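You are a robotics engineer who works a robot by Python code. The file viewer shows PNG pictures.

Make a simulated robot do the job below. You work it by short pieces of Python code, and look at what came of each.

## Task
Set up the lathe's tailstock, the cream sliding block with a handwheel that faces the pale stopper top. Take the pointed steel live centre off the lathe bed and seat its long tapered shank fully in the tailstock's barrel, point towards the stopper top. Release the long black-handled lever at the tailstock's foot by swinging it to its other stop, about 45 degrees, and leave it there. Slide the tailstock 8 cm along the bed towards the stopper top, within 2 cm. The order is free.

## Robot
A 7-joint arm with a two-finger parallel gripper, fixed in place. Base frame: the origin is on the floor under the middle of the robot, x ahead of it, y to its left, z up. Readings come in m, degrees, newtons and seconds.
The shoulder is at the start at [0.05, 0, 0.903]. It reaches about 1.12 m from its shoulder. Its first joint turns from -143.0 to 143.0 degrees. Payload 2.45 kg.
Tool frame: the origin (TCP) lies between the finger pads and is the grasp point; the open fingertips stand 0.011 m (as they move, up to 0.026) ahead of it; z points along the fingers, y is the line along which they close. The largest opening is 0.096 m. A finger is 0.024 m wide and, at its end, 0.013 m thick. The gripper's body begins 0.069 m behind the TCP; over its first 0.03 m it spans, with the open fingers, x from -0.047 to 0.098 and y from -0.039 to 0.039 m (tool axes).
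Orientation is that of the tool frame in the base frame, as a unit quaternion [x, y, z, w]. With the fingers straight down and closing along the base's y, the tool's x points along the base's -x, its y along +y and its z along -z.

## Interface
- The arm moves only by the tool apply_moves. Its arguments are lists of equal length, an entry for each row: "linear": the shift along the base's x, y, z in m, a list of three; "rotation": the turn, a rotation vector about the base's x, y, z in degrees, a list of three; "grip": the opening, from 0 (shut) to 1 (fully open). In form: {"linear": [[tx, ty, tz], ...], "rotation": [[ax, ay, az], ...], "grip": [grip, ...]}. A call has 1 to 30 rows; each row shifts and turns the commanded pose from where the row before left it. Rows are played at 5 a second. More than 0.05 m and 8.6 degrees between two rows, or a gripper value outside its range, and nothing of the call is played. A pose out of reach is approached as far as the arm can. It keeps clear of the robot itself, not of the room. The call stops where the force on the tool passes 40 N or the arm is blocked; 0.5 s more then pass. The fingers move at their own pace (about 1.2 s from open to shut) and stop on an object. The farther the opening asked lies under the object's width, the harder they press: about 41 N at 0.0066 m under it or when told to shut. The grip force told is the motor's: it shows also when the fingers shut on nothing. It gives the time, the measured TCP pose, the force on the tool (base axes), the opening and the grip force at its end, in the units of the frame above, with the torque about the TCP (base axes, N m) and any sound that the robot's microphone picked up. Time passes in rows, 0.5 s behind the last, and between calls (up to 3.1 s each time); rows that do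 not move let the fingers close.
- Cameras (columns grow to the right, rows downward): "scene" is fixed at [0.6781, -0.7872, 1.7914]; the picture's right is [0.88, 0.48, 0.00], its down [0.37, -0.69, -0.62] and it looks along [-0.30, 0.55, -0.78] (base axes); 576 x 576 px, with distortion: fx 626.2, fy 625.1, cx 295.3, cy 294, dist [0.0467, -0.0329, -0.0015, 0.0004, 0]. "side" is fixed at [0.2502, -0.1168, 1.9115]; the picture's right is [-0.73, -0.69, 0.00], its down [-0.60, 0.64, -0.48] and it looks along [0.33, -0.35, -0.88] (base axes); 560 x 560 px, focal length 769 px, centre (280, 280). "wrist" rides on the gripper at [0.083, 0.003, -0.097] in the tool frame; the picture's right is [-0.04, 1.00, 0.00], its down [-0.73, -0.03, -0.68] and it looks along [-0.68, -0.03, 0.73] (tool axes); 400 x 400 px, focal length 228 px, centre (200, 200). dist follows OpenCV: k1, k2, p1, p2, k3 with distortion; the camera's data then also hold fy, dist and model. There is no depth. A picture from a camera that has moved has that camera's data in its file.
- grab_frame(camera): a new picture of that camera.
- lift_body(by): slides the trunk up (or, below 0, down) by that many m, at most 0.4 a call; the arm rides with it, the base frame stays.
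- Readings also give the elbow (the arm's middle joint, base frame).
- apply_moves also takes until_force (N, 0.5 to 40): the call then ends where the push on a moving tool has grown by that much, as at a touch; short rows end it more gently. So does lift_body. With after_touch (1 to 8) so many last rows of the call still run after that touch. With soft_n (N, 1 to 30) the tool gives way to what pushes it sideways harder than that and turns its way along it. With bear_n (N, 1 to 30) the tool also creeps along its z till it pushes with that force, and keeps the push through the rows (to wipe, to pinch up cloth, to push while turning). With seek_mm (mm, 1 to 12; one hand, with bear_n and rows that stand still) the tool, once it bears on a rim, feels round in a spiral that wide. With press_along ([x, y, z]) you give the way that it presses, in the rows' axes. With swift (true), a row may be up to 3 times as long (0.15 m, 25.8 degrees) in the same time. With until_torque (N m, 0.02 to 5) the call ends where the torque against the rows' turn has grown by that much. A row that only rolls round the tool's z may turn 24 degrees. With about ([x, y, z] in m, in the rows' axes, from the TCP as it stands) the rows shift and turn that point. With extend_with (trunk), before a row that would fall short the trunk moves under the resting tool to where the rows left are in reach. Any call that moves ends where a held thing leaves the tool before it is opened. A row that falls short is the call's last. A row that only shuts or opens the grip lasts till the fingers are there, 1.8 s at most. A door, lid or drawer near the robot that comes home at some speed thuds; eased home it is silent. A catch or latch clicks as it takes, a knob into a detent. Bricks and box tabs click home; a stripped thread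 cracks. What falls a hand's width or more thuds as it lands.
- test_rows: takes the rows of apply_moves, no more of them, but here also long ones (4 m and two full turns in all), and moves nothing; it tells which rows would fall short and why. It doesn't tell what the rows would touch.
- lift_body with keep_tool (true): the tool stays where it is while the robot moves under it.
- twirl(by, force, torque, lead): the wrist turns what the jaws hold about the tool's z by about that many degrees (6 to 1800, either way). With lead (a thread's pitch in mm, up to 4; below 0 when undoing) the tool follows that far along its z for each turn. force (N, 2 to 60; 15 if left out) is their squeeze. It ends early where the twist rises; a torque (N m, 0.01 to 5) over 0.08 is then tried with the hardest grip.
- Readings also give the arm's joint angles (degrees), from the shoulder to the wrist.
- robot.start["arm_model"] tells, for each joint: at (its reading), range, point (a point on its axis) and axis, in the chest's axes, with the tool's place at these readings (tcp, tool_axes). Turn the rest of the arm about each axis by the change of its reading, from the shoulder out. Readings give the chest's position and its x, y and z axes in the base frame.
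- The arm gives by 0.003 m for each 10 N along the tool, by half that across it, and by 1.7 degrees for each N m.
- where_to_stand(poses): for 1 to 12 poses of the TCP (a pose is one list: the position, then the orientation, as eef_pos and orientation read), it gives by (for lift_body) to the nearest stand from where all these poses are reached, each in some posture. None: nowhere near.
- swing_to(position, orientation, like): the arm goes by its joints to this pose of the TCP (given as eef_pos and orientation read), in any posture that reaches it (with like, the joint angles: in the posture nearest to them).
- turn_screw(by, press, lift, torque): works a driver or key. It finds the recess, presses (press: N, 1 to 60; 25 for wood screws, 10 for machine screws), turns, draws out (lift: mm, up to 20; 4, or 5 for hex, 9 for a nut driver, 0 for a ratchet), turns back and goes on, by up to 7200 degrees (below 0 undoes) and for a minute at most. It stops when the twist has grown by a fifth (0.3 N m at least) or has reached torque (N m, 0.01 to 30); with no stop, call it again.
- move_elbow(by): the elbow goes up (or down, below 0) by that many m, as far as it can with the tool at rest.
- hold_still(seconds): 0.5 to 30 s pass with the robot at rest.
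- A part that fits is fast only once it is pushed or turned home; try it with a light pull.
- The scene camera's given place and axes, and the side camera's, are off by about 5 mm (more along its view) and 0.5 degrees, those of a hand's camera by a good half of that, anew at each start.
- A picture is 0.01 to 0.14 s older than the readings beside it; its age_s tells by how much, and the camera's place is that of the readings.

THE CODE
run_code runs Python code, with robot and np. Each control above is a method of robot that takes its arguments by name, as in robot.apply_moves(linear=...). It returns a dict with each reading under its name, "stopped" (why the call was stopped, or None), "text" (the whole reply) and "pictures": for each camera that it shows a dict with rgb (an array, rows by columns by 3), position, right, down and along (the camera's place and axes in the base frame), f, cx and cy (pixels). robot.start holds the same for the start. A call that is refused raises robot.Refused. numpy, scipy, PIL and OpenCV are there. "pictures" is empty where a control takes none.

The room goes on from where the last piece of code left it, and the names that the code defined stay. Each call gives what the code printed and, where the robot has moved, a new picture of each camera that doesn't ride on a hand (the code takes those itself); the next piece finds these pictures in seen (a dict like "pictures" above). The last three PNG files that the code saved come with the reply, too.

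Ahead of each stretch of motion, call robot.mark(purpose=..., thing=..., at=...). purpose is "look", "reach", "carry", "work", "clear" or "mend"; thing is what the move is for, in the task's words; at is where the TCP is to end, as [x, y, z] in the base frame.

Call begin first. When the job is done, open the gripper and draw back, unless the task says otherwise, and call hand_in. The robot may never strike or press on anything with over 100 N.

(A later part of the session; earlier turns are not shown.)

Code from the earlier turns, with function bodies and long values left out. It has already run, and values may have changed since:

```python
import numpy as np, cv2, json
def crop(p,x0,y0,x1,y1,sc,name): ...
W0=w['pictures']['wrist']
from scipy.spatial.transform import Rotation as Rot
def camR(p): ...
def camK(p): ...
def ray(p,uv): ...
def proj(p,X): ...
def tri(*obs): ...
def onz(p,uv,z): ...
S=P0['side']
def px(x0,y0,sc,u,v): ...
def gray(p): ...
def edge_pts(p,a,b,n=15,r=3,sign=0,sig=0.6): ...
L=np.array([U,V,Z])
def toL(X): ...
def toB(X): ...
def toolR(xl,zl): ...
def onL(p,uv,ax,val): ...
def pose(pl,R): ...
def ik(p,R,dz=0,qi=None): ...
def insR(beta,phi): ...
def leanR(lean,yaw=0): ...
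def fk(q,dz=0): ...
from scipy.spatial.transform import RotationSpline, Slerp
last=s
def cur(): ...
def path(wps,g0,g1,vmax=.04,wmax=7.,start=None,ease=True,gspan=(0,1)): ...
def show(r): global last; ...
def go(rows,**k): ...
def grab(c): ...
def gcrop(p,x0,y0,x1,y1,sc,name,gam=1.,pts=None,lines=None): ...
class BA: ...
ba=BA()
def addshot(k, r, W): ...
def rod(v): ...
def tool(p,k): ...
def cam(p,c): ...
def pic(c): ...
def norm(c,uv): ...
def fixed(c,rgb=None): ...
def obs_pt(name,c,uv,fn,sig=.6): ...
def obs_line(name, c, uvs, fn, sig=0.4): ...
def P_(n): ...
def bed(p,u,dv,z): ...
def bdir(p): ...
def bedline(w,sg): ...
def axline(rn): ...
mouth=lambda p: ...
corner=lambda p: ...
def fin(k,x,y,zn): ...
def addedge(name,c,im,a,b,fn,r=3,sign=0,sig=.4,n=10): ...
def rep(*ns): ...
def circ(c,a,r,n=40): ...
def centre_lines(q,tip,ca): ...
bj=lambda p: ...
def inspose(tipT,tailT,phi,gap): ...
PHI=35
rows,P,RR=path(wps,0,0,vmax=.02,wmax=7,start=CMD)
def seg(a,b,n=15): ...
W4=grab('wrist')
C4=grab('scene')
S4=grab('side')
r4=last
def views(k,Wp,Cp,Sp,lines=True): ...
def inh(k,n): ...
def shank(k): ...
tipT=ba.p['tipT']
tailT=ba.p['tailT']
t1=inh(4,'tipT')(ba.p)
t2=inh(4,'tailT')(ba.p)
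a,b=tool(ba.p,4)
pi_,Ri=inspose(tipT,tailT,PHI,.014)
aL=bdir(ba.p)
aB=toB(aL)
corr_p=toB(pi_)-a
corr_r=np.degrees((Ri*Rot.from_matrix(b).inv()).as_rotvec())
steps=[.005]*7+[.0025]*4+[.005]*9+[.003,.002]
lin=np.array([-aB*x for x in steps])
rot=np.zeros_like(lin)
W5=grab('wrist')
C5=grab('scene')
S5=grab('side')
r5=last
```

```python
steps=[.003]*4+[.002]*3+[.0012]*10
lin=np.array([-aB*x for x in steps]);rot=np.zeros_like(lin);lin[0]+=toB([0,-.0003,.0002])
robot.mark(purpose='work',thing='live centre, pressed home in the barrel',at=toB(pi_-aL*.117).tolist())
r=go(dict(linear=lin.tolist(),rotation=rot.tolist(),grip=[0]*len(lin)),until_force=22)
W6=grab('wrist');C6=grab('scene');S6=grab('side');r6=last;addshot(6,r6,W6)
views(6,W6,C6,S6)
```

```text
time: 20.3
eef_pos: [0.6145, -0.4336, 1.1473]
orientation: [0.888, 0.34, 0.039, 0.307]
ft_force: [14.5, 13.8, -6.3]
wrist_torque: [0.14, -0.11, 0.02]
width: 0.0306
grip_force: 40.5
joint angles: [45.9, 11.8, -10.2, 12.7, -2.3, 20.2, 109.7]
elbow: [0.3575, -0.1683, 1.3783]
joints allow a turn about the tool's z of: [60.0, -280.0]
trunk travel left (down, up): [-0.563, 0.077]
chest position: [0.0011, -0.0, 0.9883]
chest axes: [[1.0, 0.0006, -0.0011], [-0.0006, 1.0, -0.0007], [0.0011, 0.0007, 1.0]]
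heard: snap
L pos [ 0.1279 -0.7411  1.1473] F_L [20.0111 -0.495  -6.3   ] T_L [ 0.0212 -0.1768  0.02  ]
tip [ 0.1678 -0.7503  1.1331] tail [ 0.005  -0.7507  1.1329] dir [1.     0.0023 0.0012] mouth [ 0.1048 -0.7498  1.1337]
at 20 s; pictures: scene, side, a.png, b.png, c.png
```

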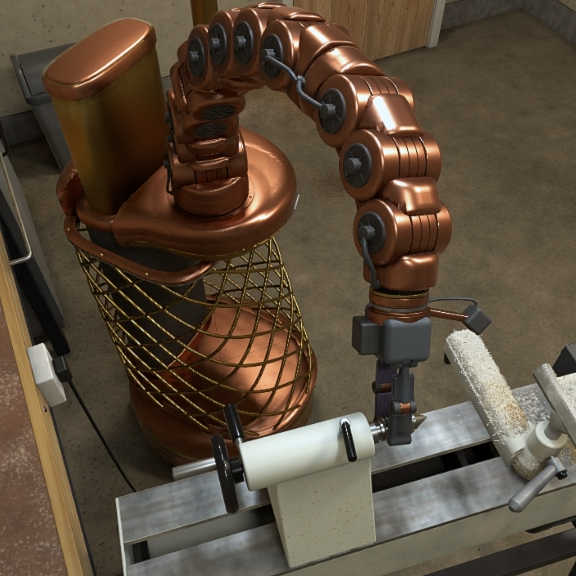

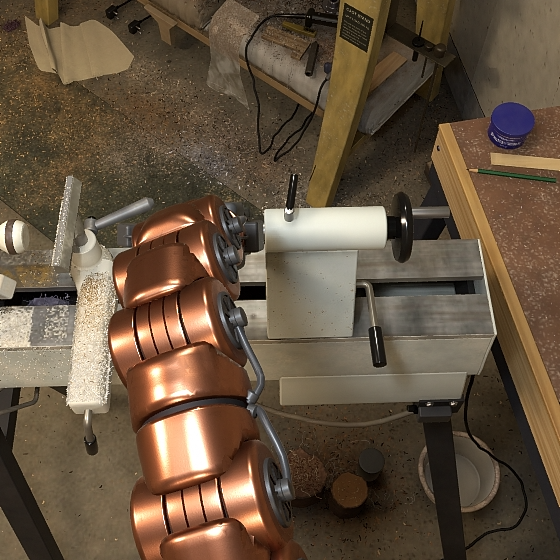

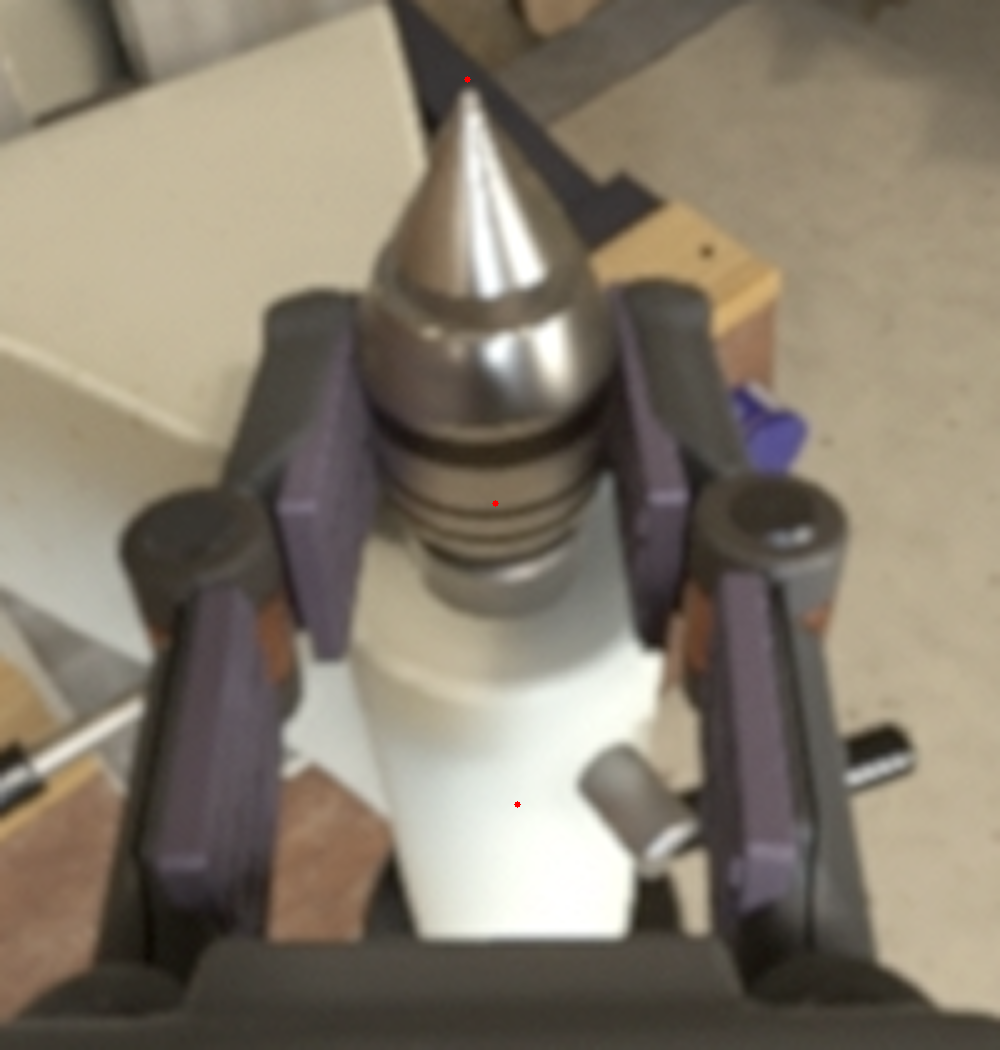

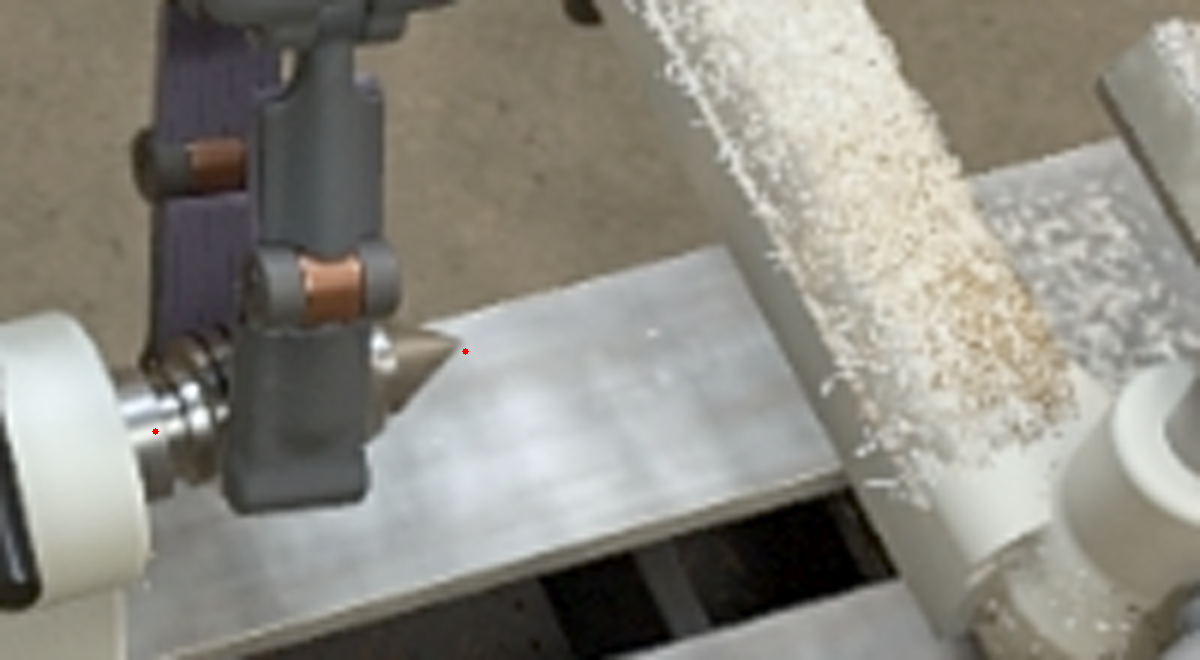

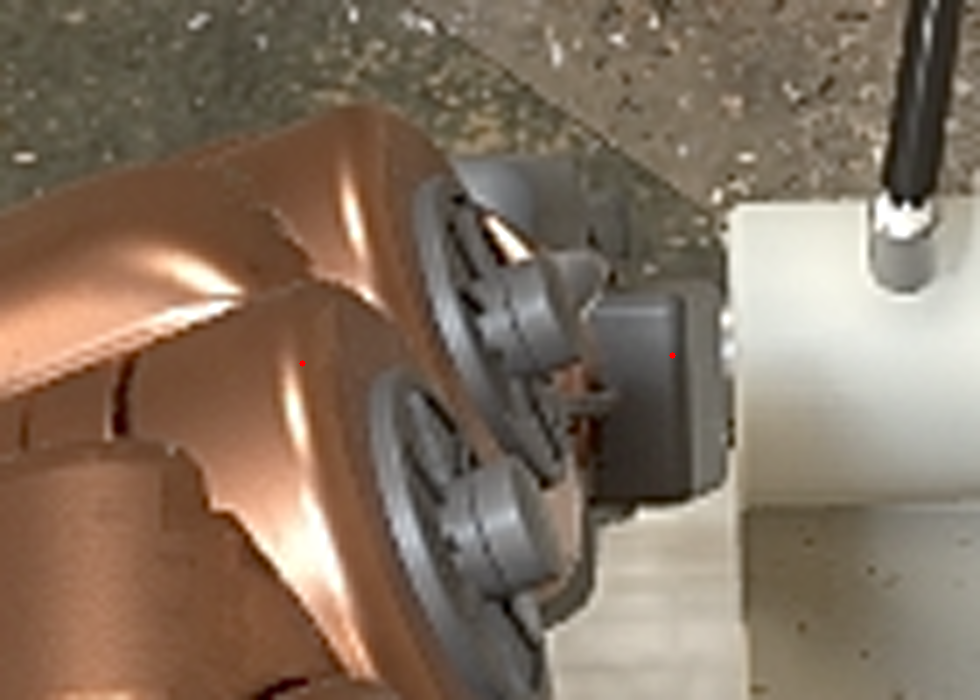

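```python
print(r6['stopped'])
robot.mark(purpose='work',thing='live centre, light pull to check the seat',at=(np.array(r6['eef_pos'])+aB*.001).tolist())
steps=[.0018,.0016,.001,0,0]
r=go(dict(linear=[(aB*x).tolist() for x in steps],rotation=[[0,0,0]]*5,grip=[0]*5))
W7=grab('wrist');C7=grab('scene');S7=grab('side');r7=last;addshot(7,r7,W7)
im=np.vstack([C6['rgb'][400:455,350:450],C7['rgb'][400:455,350:450]]);crop(im,0,0,100,110,9,'a.png')
gcrop(W7,0,0,400,400,2.5,'b.png',.9)
```

```text
None
time: 21.4
eef_pos: [0.6146, -0.4338, 1.1469]
orientation: [0.888, 0.34, 0.038, 0.307]
ft_force: [12.3, 8.5, -6.6]
mean force: [11.88, 8.73, -6.33]
wrist_torque: [0.07, -0.01, 0.08]
width: 0.0306
grip_force: 41.1
joint angles: [45.9, 11.8, -10.3, 12.7, -2.4, 20.2, 109.9]
elbow: [0.3575, -0.1683, 1.3783]
joints allow a turn about the tool's z of: [60.0, -280.0]
trunk travel left (down, up): [-0.563, 0.077]
chest position: [0.0009, -0.0003, 0.9883]
chest axes: [[1.0, -0.0001, -0.0009], [0.0001, 1.0, -0.0004], [0.0009, 0.0004, 1.0]]
L pos [ 0.1278 -0.7413  1.1469] F_L [14.7078 -2.687  -6.6   ] T_L [ 0.0424 -0.0566  0.08  ]
at 21 s; pictures: scene, side, a.png, b.png
```

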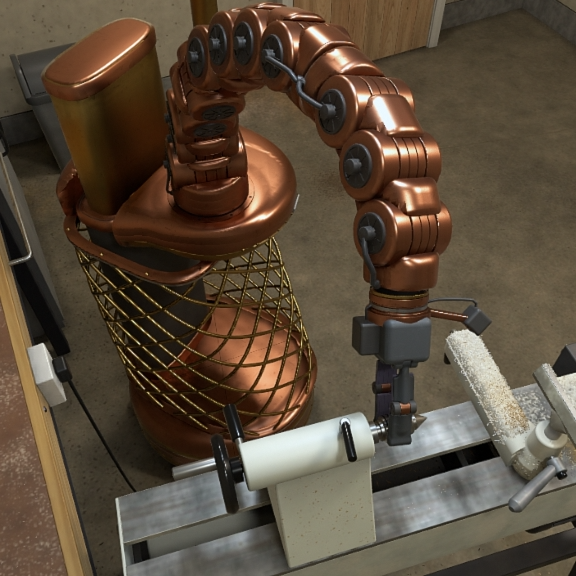

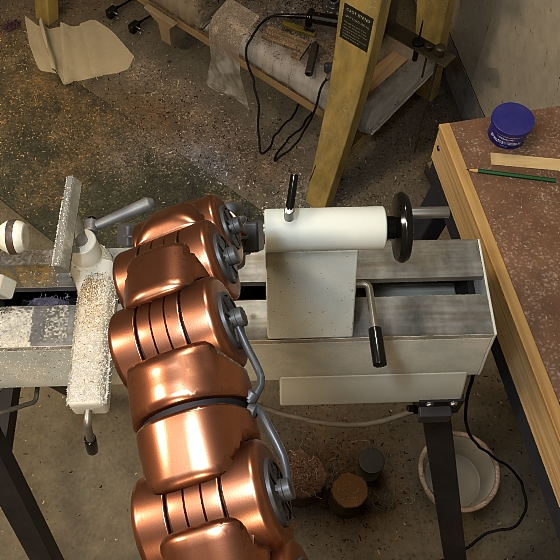

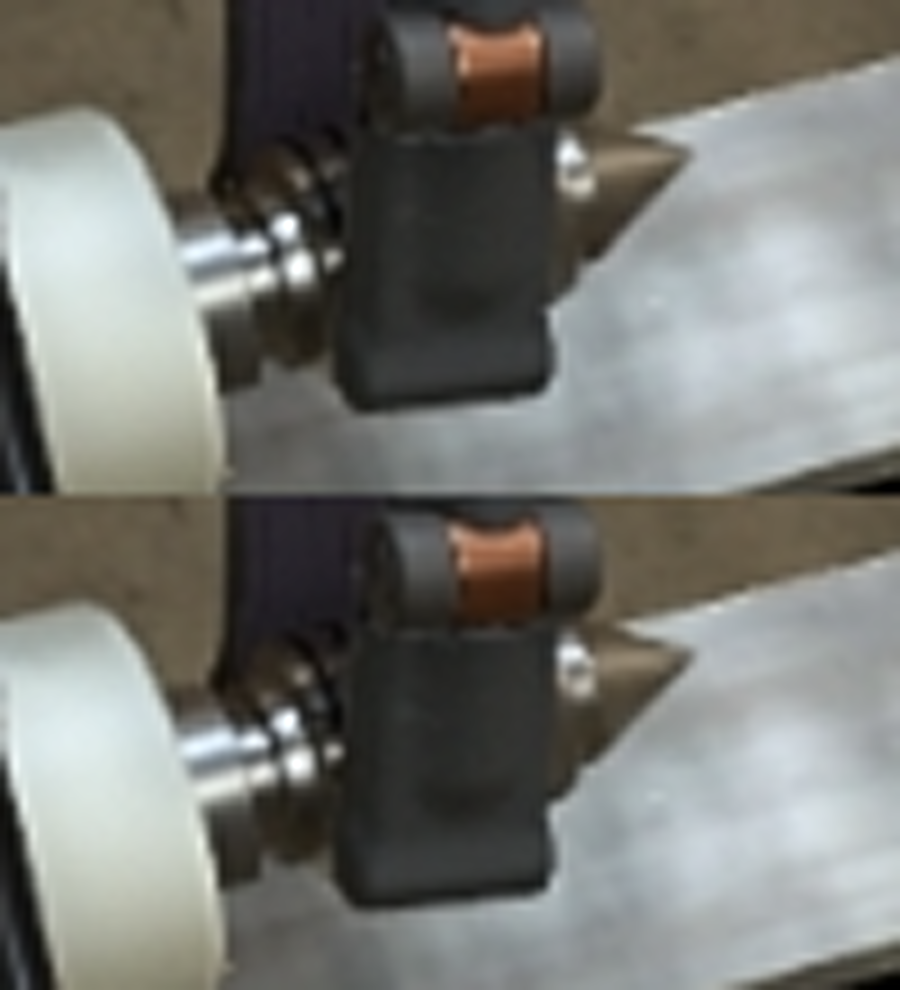

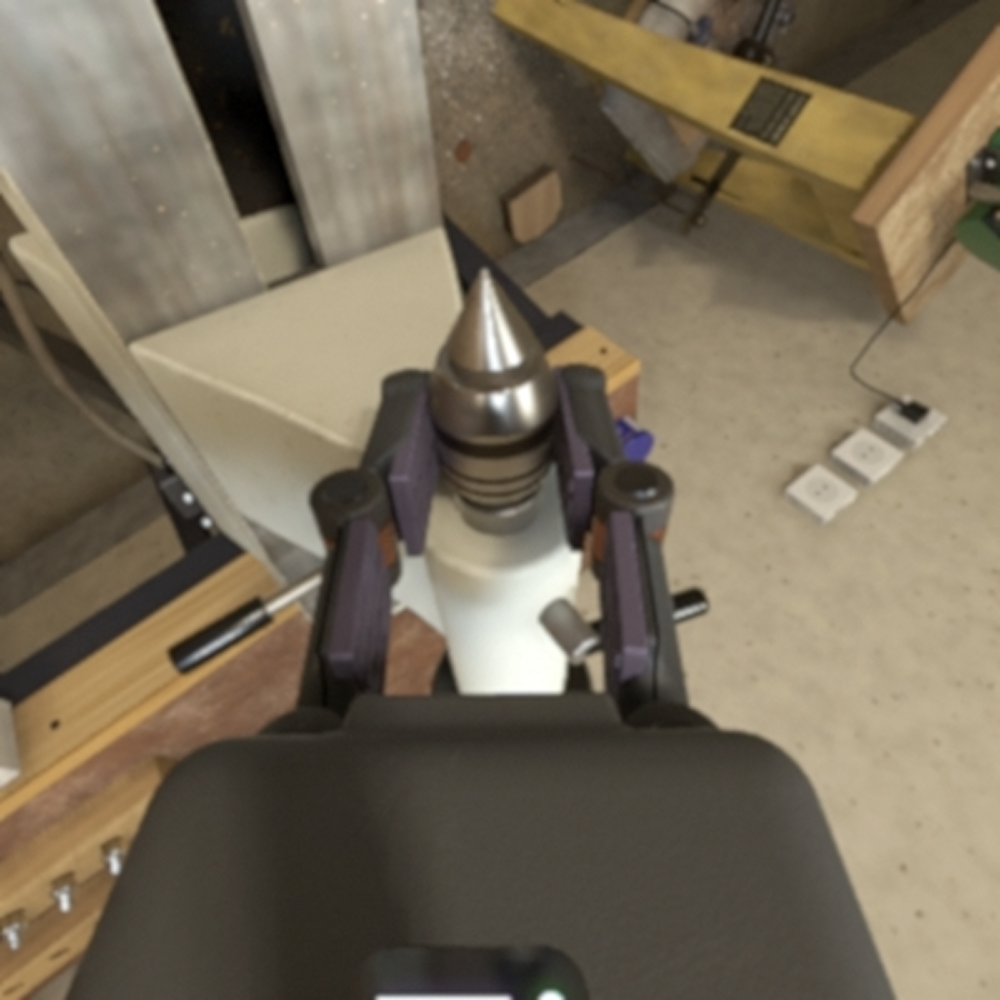

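```python
steps=[.003,.003,.0015,.001,0,0]
r=go(dict(linear=[(aB*x).tolist() for x in steps],rotation=[[0,0,0]]*6,grip=[0]*6))
W8=grab('wrist');C8=grab('scene');S8=grab('side');r8=last
im=np.vstack([C6['rgb'][400:455,350:450],C8['rgb'][400:455,350:450]]);crop(im,0,0,100,110,9,'a.png')
gcrop(W7,50,210,160,290,9,'b.png',.9)
gcrop(S,345,270,405,375,10,'c.png',.8)
```

```text
time: 22.7
eef_pos: [0.6147, -0.4337, 1.147]
orientation: [0.888, 0.338, 0.035, 0.309]
ft_force: [-1.7, -5.6, -5.0]
mean force: [-2.32, -5.47, -5.78]
wrist_torque: [-0.07, 0.0, 0.05]
width: 0.0306
grip_force: 41.1
joint angles: [46.0, 11.9, -10.6, 12.6, -2.7, 20.4, 110.5]
elbow: [0.3563, -0.1679, 1.3758]
joints allow a turn about the tool's z of: [60.0, -280.0]
trunk travel left (down, up): [-0.563, 0.077]
chest position: [0.0003, -0.0007, 0.9877]
chest axes: [[1.0, -0.0006, -0.0001], [0.0006, 1.0, 0.0006], [0.0001, -0.0006, 1.0]]
L pos [ 0.128  -0.7413  1.147 ] F_L [-5.1619 -2.7577 -5.    ] T_L [-0.0495  0.0495  0.05  ]
at 23 s; pictures: scene, side, a.png, b.png, c.png
```

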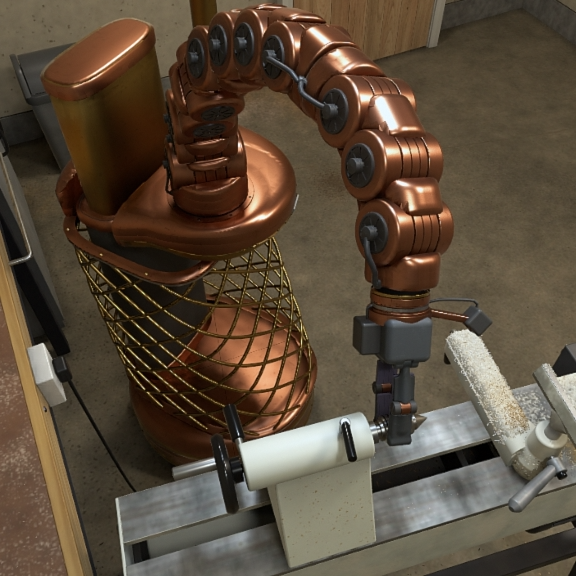

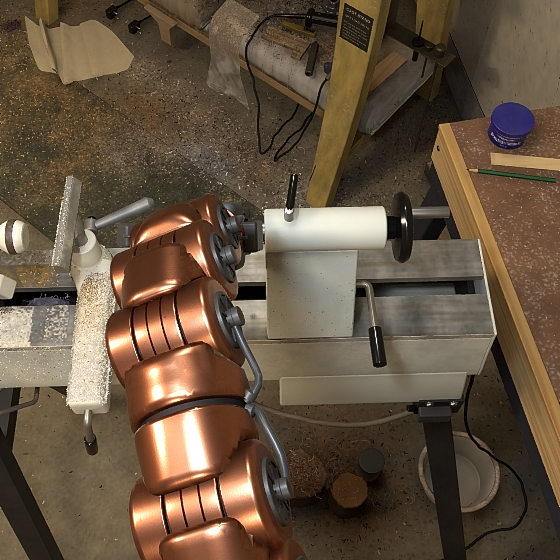

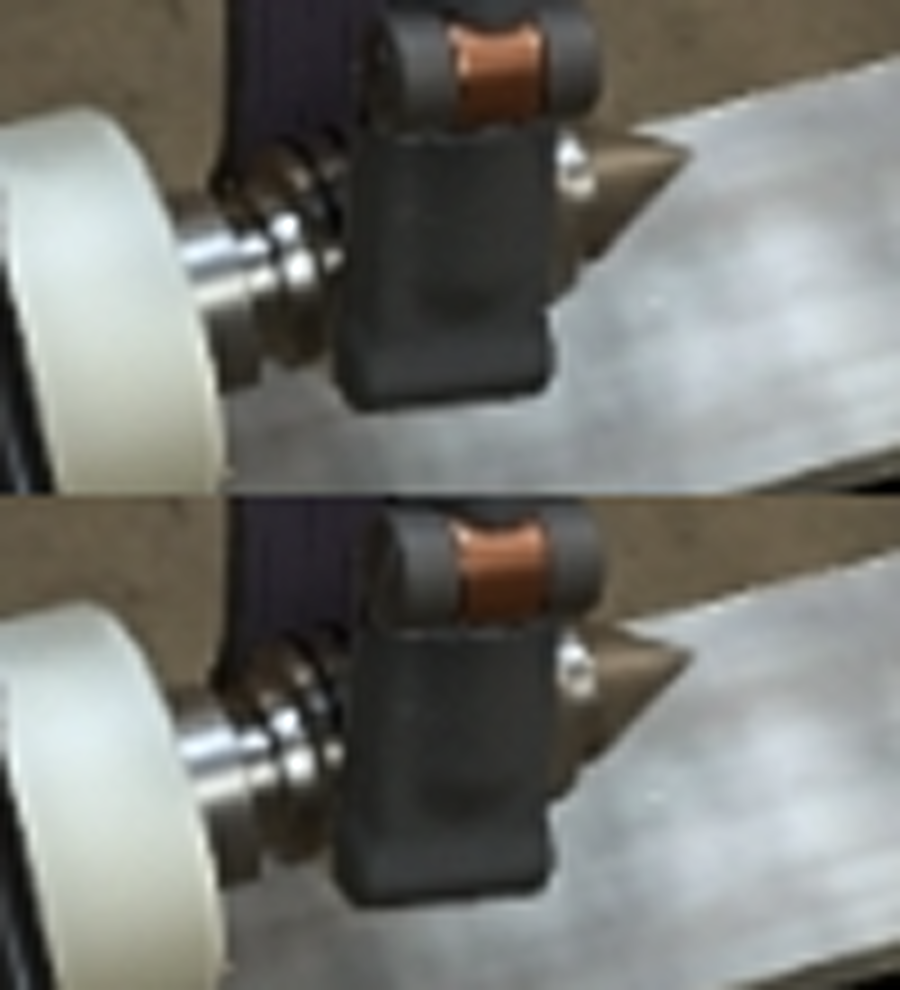

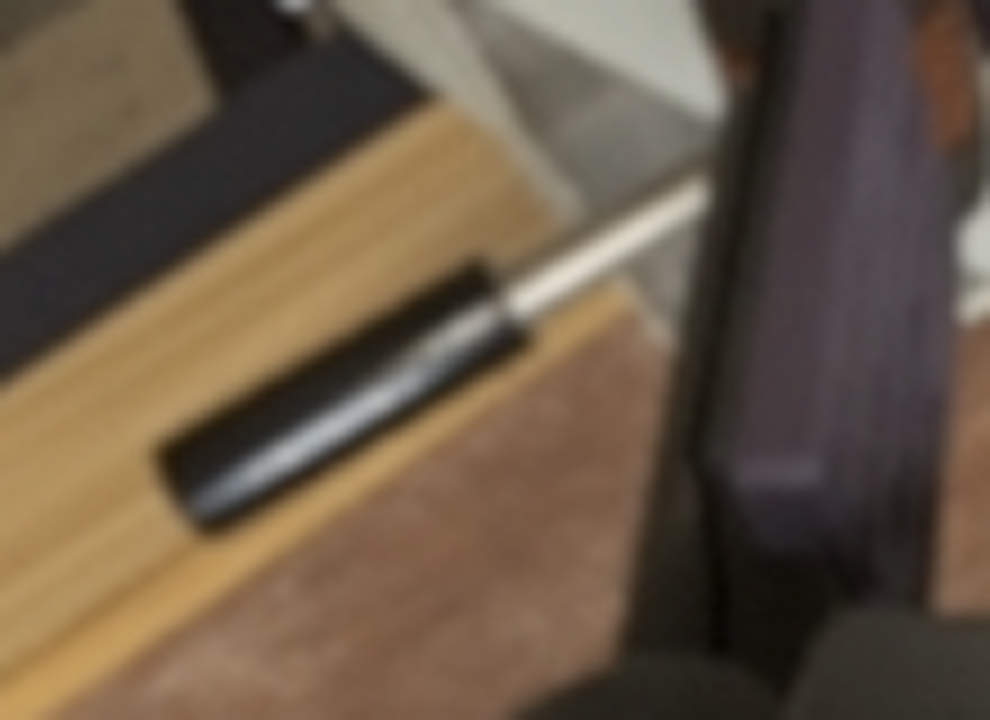

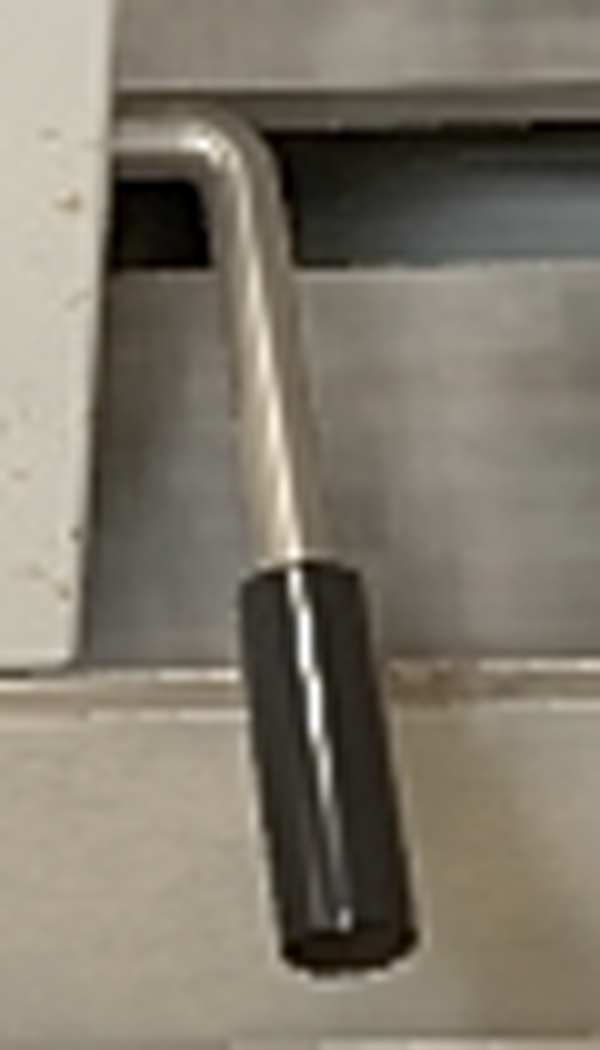

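```python
obs_pt('le',7,px(50,210,9,181,496),P_('lever_end'),.8);obs_pt('ls',7,px(50,210,9,507,302),P_('lever_handle_start'),.8)
ba.add('piv',[-.041,-.73,1.033])
obs_line('shaft','S',[px(345,270,10,130,138),px(345,270,10,170,138)],lambda p:(p['piv'],bdir(p),0),.6)
lev=lambda p:(p['piv'],(p['lever_end']-p['piv'])/np.linalg.norm(p['lever_end']-p['piv']),0)
obs_line('rod','S',[px(345,270,10,250,230),px(345,270,10,293,540)],lev,.6)
obs_line('rod',7,[px(50,210,9,700,184),px(50,210,9,520,294)],lev,.6)
ba.solve(False);rep('piv','lever_end','lever_handle_start')
Sf=fixed('S');Cf=fixed('C')
piv=ba.p['piv'].copy();le=ba.p['lever_end'];ld=(le-piv)/np.linalg.norm(le-piv);print(ld,np.linalg.norm(le-piv))
print('rear foot',onL(Sf,px(345,270,10,75,665),2,.981),onL(Cf,px(160,370,4,520,790),2,.981))
print('housing rear',onL(Sf,px(220,150,4,660,311),1,-.75),'wheel',onL(Sf,px(220,150,4,726,167),1,-.79),onL(Sf,px(220,150,4,728,309),1,-.75),onL(Sf,px(220,150,4,728,451),1,-.714))
gcrop(W0,120,190,200,280,10,'a.png',.8,pts=proj(fixed(0),toB([piv,le,ba.p['lever_handle_start']])))
```

```text
piv [-0.0393 -0.7305  1.0296] [0.0014 0.0014 0.0024]
lever_end [-0.0427 -0.616   1.0324] [0.0011 0.001  0.0017]
lever_handle_start [-0.0411 -0.6643  1.0323] [0.0012 0.001  0.0018]
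[-0.0297  0.9993  0.0242] 0.11456996447231035
rear foot [-0.0182 -0.6776  0.981 ] [-0.017  -0.8218  0.981 ]
housing rear [-0.0495 -0.75    1.1335] wheel [-0.0712 -0.79    1.1504] [-0.07   -0.75    1.1337] [-0.0694 -0.714   1.111 ]
at 23 s; pictures: a.png
```

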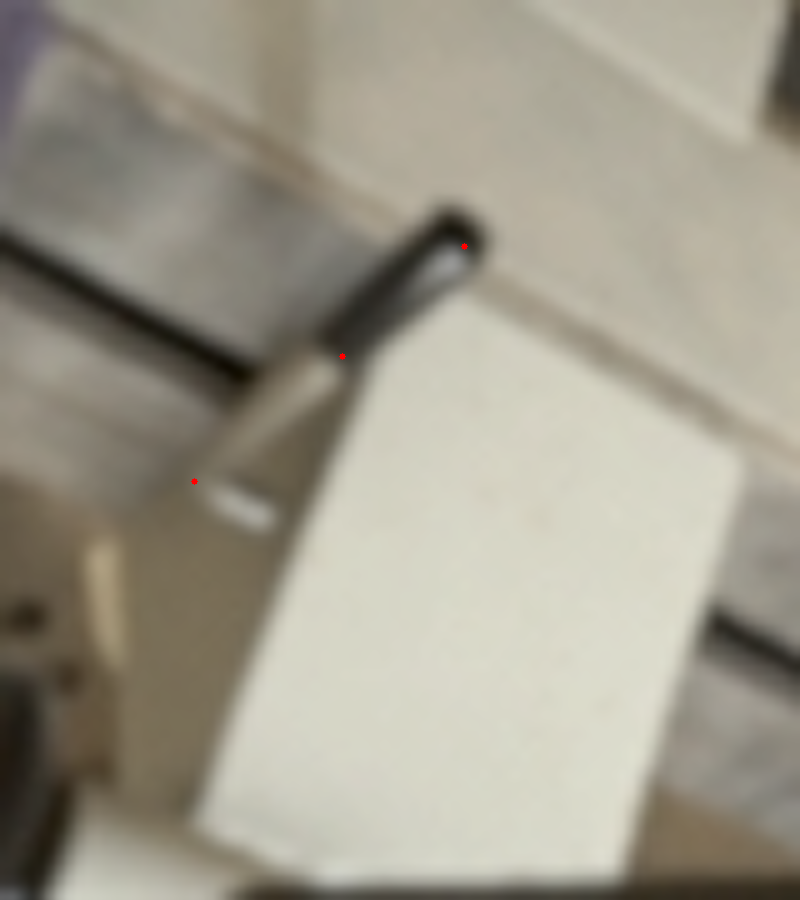

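```python
p,R=cur();pl=toL(p);zt=toL(R.apply([0,0,1]))
gp=piv+ld*.097;Rl=leanR(55,1);zl=toL(Rl.apply([0,0,1]));pl0=gp-zl*.008
print(gp,pl0)
sl=Slerp([0,1],Rot.concatenate([R,Rl]))
wps=[(pl-zt*.04,sl(.02)),([.05,-.625,1.16],sl(.5)),(pl0-zl*.055+[.004,0,0],sl(.97)),(pl0,Rl)]
rowsL,PL,RL=path(wps,.52,.45,vmax=.026,wmax=7.5,start=(p,R),gspan=(.3,.6))
print(len(PL));print(toL(PL))
def swing(pl,R,angles):
    Ps=[pl];Rs=[R]
    for a in angles:
        Q=Rot.from_rotvec(aL*np.radians(a));Ps.append(piv+Q.apply(Ps[-1]-piv))
    return dict(linear=toB(np.diff(Ps,axis=0)).tolist(),rotation=[(aB*a).tolist() for a in angles],grip=[0]*len(angles)),np.array(Ps)
sw,Ps=swing(pl0,Rl,[16,16,16])
print(robot.test_rows(**rowsL)['text'])
tot=dict(linear=[(PL[-1]-PL[0]).tolist()]+sw['linear']+[(aB*.045).tolist()]*2,rotation=[np.degrees((Rl*R.inv()).as_rotvec()).tolist()]+sw['rotation']+[[0,0,0]]*2,grip=[0]*6)
print(robot.test_rows(**tot)['text'])
hand=np.array([[x,y,z] for x in(-.047,0,.05,.098) for y in(-.039,.039) for z in(-.069,-.1)]+[[x,y,z] for x in(-.013,.013) for y in(-.04,-.025,.025,.04) for z in(-.025,0,.025)])
obst={'house':(seg([.09,-.75,1.134],[-.05,-.75,1.134]),.026),'centre':(seg([.105,-.75,1.134],[.15,-.75,1.134]),.016),'lever':(seg(piv,le,30),.008),'wheel':(seg([-.07,-.75,1.134],[-.071,-.75,1.134]),.045),'qlock':(seg([.066,-.75,1.16],[.066,-.75,1.18]),.007)}
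for k,(o,r_) in obst.items():
    print(k,np.round([np.linalg.norm(toL(PL[i]+RL[i].apply(hand))[:,None]-o[None],axis=2).min()-r_ for i in range(len(PL))],3))
```

```text
[-0.0422 -0.6336  1.0319] [-0.0423 -0.627   1.0365]
20
[[ 0.128  -0.7413  1.147 ]
 [ 0.1305 -0.7369  1.1555]
 [ 0.1341 -0.7272  1.1728]
 [ 0.1347 -0.7138  1.1792]
 [ 0.1288 -0.699   1.1782]
 [ 0.1175 -0.6832  1.1763]
 [ 0.1026 -0.6673  1.1734]
 [ 0.0858 -0.6522  1.1699]
 [ 0.0688 -0.6386  1.1658]
 [ 0.0533 -0.6273  1.1612]
 [ 0.0389 -0.618   1.1547]
 [ 0.0221 -0.6087  1.1435]
 [ 0.0046 -0.6     1.1288]
 [-0.0121 -0.5923  1.1121]
 [-0.0262 -0.5864  1.0948]
 [-0.0358 -0.5828  1.0784]
 [-0.0397 -0.5831  1.0641]
 [-0.0415 -0.599   1.0508]
 [-0.0422 -0.6179  1.041 ]
 [-0.0423 -0.627   1.0365]]
every row is in reach
every row is in reach
house [0.007 0.007 0.015 0.025 0.025 0.028 0.034 0.041 0.05  0.059 0.066 0.075 0.085 0.098 0.111 0.123 0.13  0.125 0.116 0.113]
centre [0.01  0.008 0.012 0.021 0.023 0.031 0.038 0.049 0.062 0.075 0.087 0.1   0.116 0.133 0.15  0.165 0.172 0.168 0.162 0.16 ]
lever [0.16  0.167 0.178 0.182 0.175 0.162 0.147 0.132 0.119 0.106 0.091 0.073 0.057 0.044 0.033 0.026 0.022 0.017 0.017 0.017]
wheel [0.138 0.14  0.144 0.147 0.143 0.135 0.125 0.115 0.107 0.102 0.098 0.095 0.094 0.097 0.102 0.108 0.113 0.106 0.097 0.094]
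qlock [0.043 0.045 0.045 0.045 0.043 0.04  0.041 0.048 0.058 0.07  0.081 0.095 0.112 0.131 0.15  0.166 0.175 0.173 0.168 0.166]
at 23 s; pictures: scene, side
```

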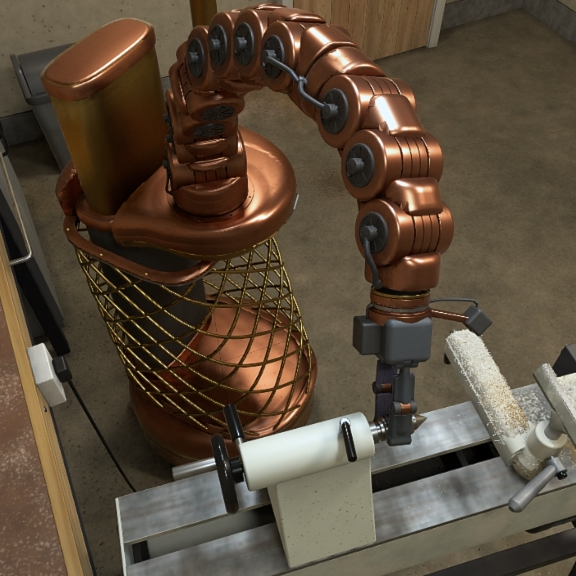

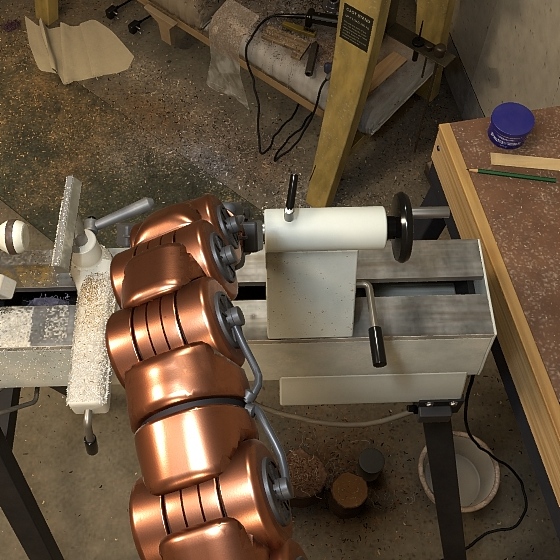

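```python
robot.mark(purpose='clear',thing='live centre',at=p.tolist())
r=go(dict(linear=[(-aB*.002).tolist(),[0,0,0]],rotation=[[0,0,0]]*2,grip=[0,.52]))
if r['width']>.045:
    robot.mark(purpose='reach',thing='long black-handled lever',at=toB(pl0).tolist())
    r=go(rowsL)
W9=grab('wrist');C9=grab('scene');S9=grab('side');r9=last;addshot(9,r9,W9)
a,b=tool(ba.p,9);print('err',toL(a)-pl0,toL(np.degrees((Rot.from_matrix(b)*Rl.inv()).as_rotvec())))
pts=toB([piv,le,ba.p['lever_handle_start'],gp])
q=fixed(9,W9);gcrop(q,0,0,400,400,2.5,'a.png',.8,pts=proj(q,pts))
gcrop(S9,195,195,295,265,10,'b.png',.8)
gcrop(C9,345,395,445,465,10,'c.png',.8)
```

```text
time: 23.8
eef_pos: [0.6156, -0.4328, 1.1488]
orientation: [0.888, 0.338, 0.035, 0.309]
ft_force: [1.0, 0.1, -0.6]
wrist_torque: [-0.01, -0.04, 0.01]
width: 0.0498
grip_force: 0.0
joint angles: [46.0, 11.9, -10.6, 12.5, -2.7, 20.5, 110.6]
elbow: [0.3562, -0.1672, 1.3751]
joints allow a turn about the tool's z of: [60.0, -280.0]
trunk travel left (down, up): [-0.563, 0.077]
chest position: [0.0003, -0.0002, 0.9877]
chest axes: [[1.0, 0.0002, 0.0], [-0.0002, 1.0, 0.0], [0.0, 0.0, 1.0]]
L pos [ 0.1293 -0.7413  1.1488] F_L [ 0.7778 -0.6364 -0.6   ] T_L [-0.0354 -0.0212  0.01  ]
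time: 28.0
eef_pos: [0.4127, -0.4722, 1.0383]
orientation: [0.332, 0.823, -0.174, 0.427]
ft_force: [-0.1, 0.1, 0.2]
wrist_torque: [-0.01, 0.02, 0.0]
width: 0.0424
grip_force: 0.0
joint angles: [59.0, 4.6, -4.6, 32.7, -38.1, -8.5, 35.3]
elbow: [0.206, -0.1992, 1.366]
joints allow a turn about the tool's z of: [280.0, -260.0]
trunk travel left (down, up): [-0.563, 0.077]
chest position: [0.0008, 0.0006, 0.9888]
chest axes: [[1.0, 0.0, 0.0], [0.0, 1.0, 0.0], [0.0, 0.0, 1.0]]
L pos [-0.0421 -0.6257  1.0383] F_L [-0.      0.1414  0.2   ] T_L [0.0071 0.0212 0.    ]
err [0.0007 0.0017 0.0012] [ 0.0837  0.1959 -0.031 ]
at 28 s; pictures: scene, side, a.png, b.png, c.png
```

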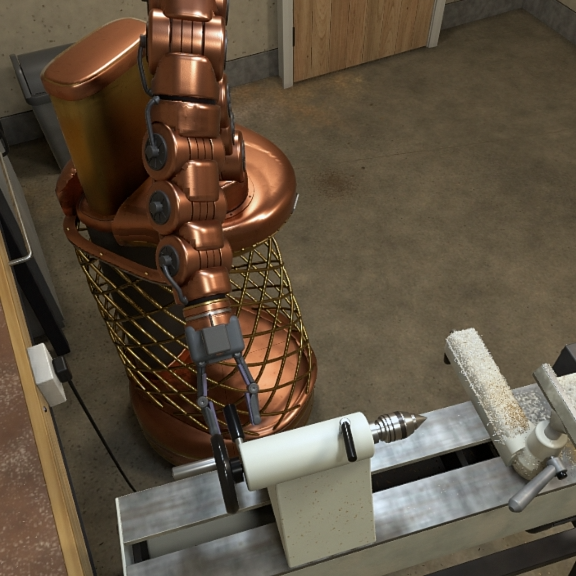

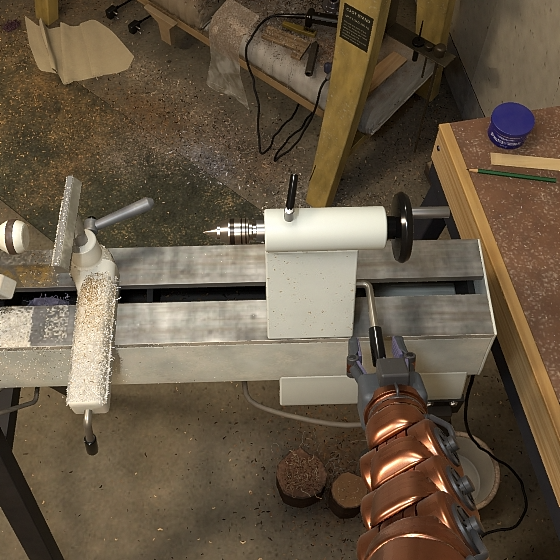

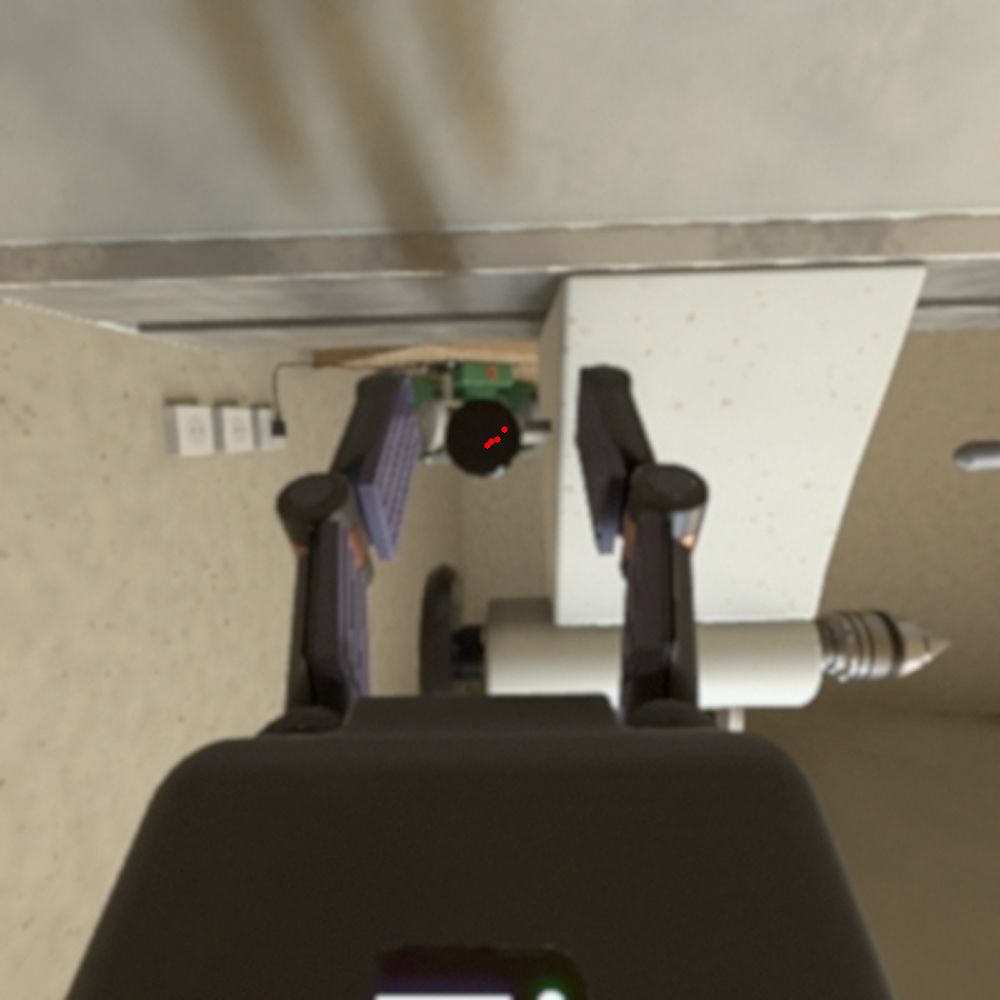

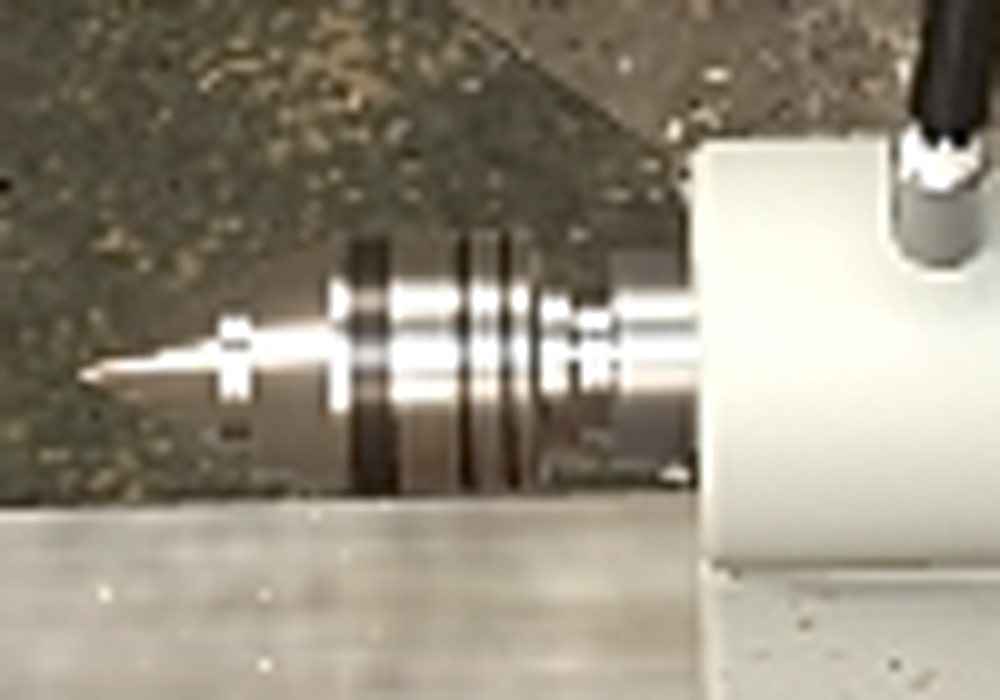

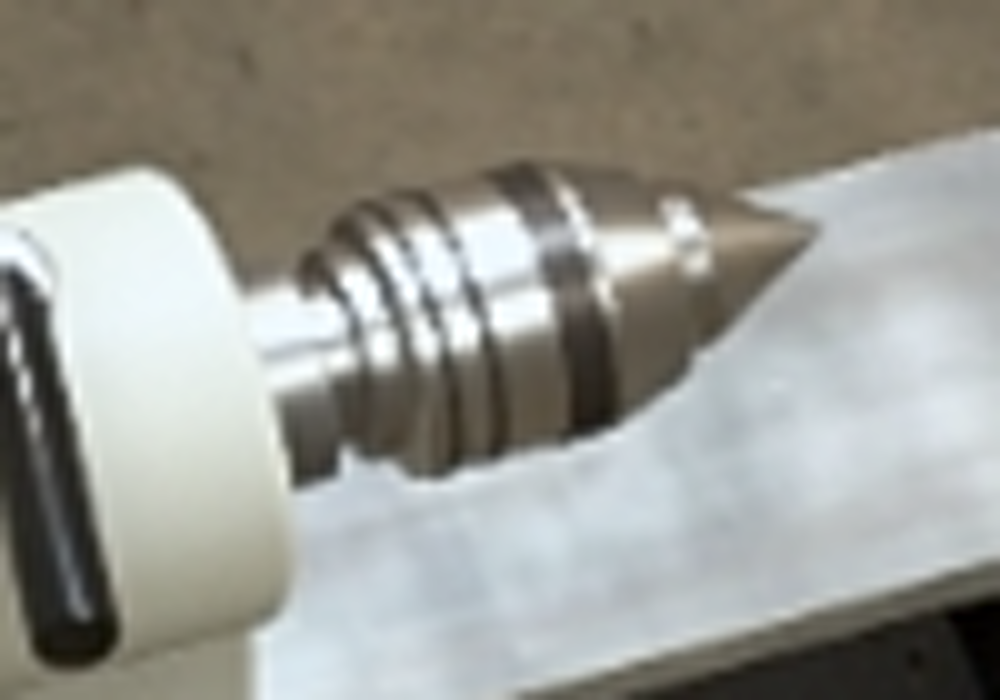

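```python
obs_pt('le',9,px(0,0,2.5,483.5,438),P_('lever_end'),.6)
obs_line('shaft',9,[px(0,0,2.5,538,432)],lambda p:(p['piv'],bdir(p),0),.8)
obs_line('near',9,[px(0,0,2.5,50,285),px(0,0,2.5,520,269),px(0,0,2.5,970,257)],bedline('hw',1),1.2)
ba.solve(False);rep('piv','lever_end','T9')
piv=ba.p['piv'].copy();le=ba.p['lever_end'].copy();ld=(le-piv)/np.linalg.norm(le-piv);print(ld)
a,b=tool(ba.p,9);pl=toL(a);du=(piv+ld*.097)[0]-pl[0];print(pl,du)
r=go(dict(linear=[(aB*du).tolist(),[0,0,0]],rotation=[[0,0,0]]*2,grip=[.36,0]));pl[0]+=du
rg=last
robot.mark(purpose='work',thing='long black-handled lever',at=toB(swing(pl,None,[45])[1][-1]).tolist())
rows,Ps=swing(pl,None,[1,1.5,2]+[2.75]*12+[1.5,1])
r=go(rows,until_force=28);print(r['stopped'],Ps[-1])
def ang(r):
    d=toL(r['eef_pos'])-piv;d0=toL(rg['eef_pos'])-piv
    return np.degrees(np.arctan2(d[2],d[1])-np.arctan2(d0[2],d0[1])),np.linalg.norm(d[1:]),np.linalg.norm(d0[1:])
print(ang(r))
W10=grab('wrist');S10=grab('side');gcrop(W10,0,0,400,400,2.5,'a.png',.8);gcrop(S10,300,180,450,380,5,'b.png',.8)
```

```text
piv [-0.0389 -0.7299  1.0309] [0.0011 0.001  0.0011]
lever_end [-0.0433 -0.6158  1.0309] [0.0005 0.001  0.0008]
T9 [ 0.      0.0001 -0.0001  0.0003  0.0003 -0.    ] [0.0005 0.0005 0.0004 0.002  0.002  0.0021]
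[-0.0388  0.9992  0.0002]
[-0.0415 -0.6253  1.0377] -0.0011490818756561202
time: 29.1
eef_pos: [0.4117, -0.4721, 1.0358]
orientation: [0.331, 0.823, -0.174, 0.427]
ft_force: [-0.7, -1.2, 0.7]
wrist_torque: [0.0, -0.1, 0.15]
width: 0.018
grip_force: 40.5
joint angles: [59.2, 4.6, -4.5, 32.7, -38.4, -8.6, 35.2]
elbow: [0.2015, -0.2003, 1.3616]
joints allow a turn about the tool's z of: [280.0, -260.0]
trunk travel left (down, up): [-0.563, 0.077]
chest position: [0.0007, 0.0005, 0.9888]
chest axes: [[1.0, -0.0001, 0.0001], [0.0001, 1.0, 0.0001], [-0.0001, -0.0001, 1.0]]
L pos [-0.0427 -0.6249  1.0358] F_L [-1.3435 -0.3536  0.7   ] T_L [-0.0707 -0.0707  0.15  ]
time: 32.9
eef_pos: [0.4311, -0.4921, 1.1016]
orientation: [0.373, 0.92, -0.039, 0.119]
ft_force: [-3.3, 3.8, 3.1]
wrist_torque: [0.3, -0.07, 0.2]
width: 0.018
grip_force: 41.4
joint angles: [16.2, 9.5, 23.1, 10.5, -37.8, 27.8, -4.7]
elbow: [0.2292, -0.2765, 1.3621]
joints allow a turn about the tool's z of: [200.0, -160.0]
trunk travel left (down, up): [-0.563, 0.077]
chest position: [0.0006, 0.0008, 0.9888]
chest axes: [[1.0, 0.0, 0.0002], [0.0, 1.0, -0.0002], [-0.0002, 0.0002, 1.0]]
L pos [-0.0431 -0.6528  1.1016] F_L [0.3536 5.0205 3.1   ] T_L [ 0.1626 -0.2616  0.2   ]
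None [-0.0426 -0.6542  1.1033]
(np.float64(39.8374072154498), np.float64(0.10463559788370738), np.float64(0.10509885808650549))
at 33 s; pictures: scene, side, a.png, b.png
```

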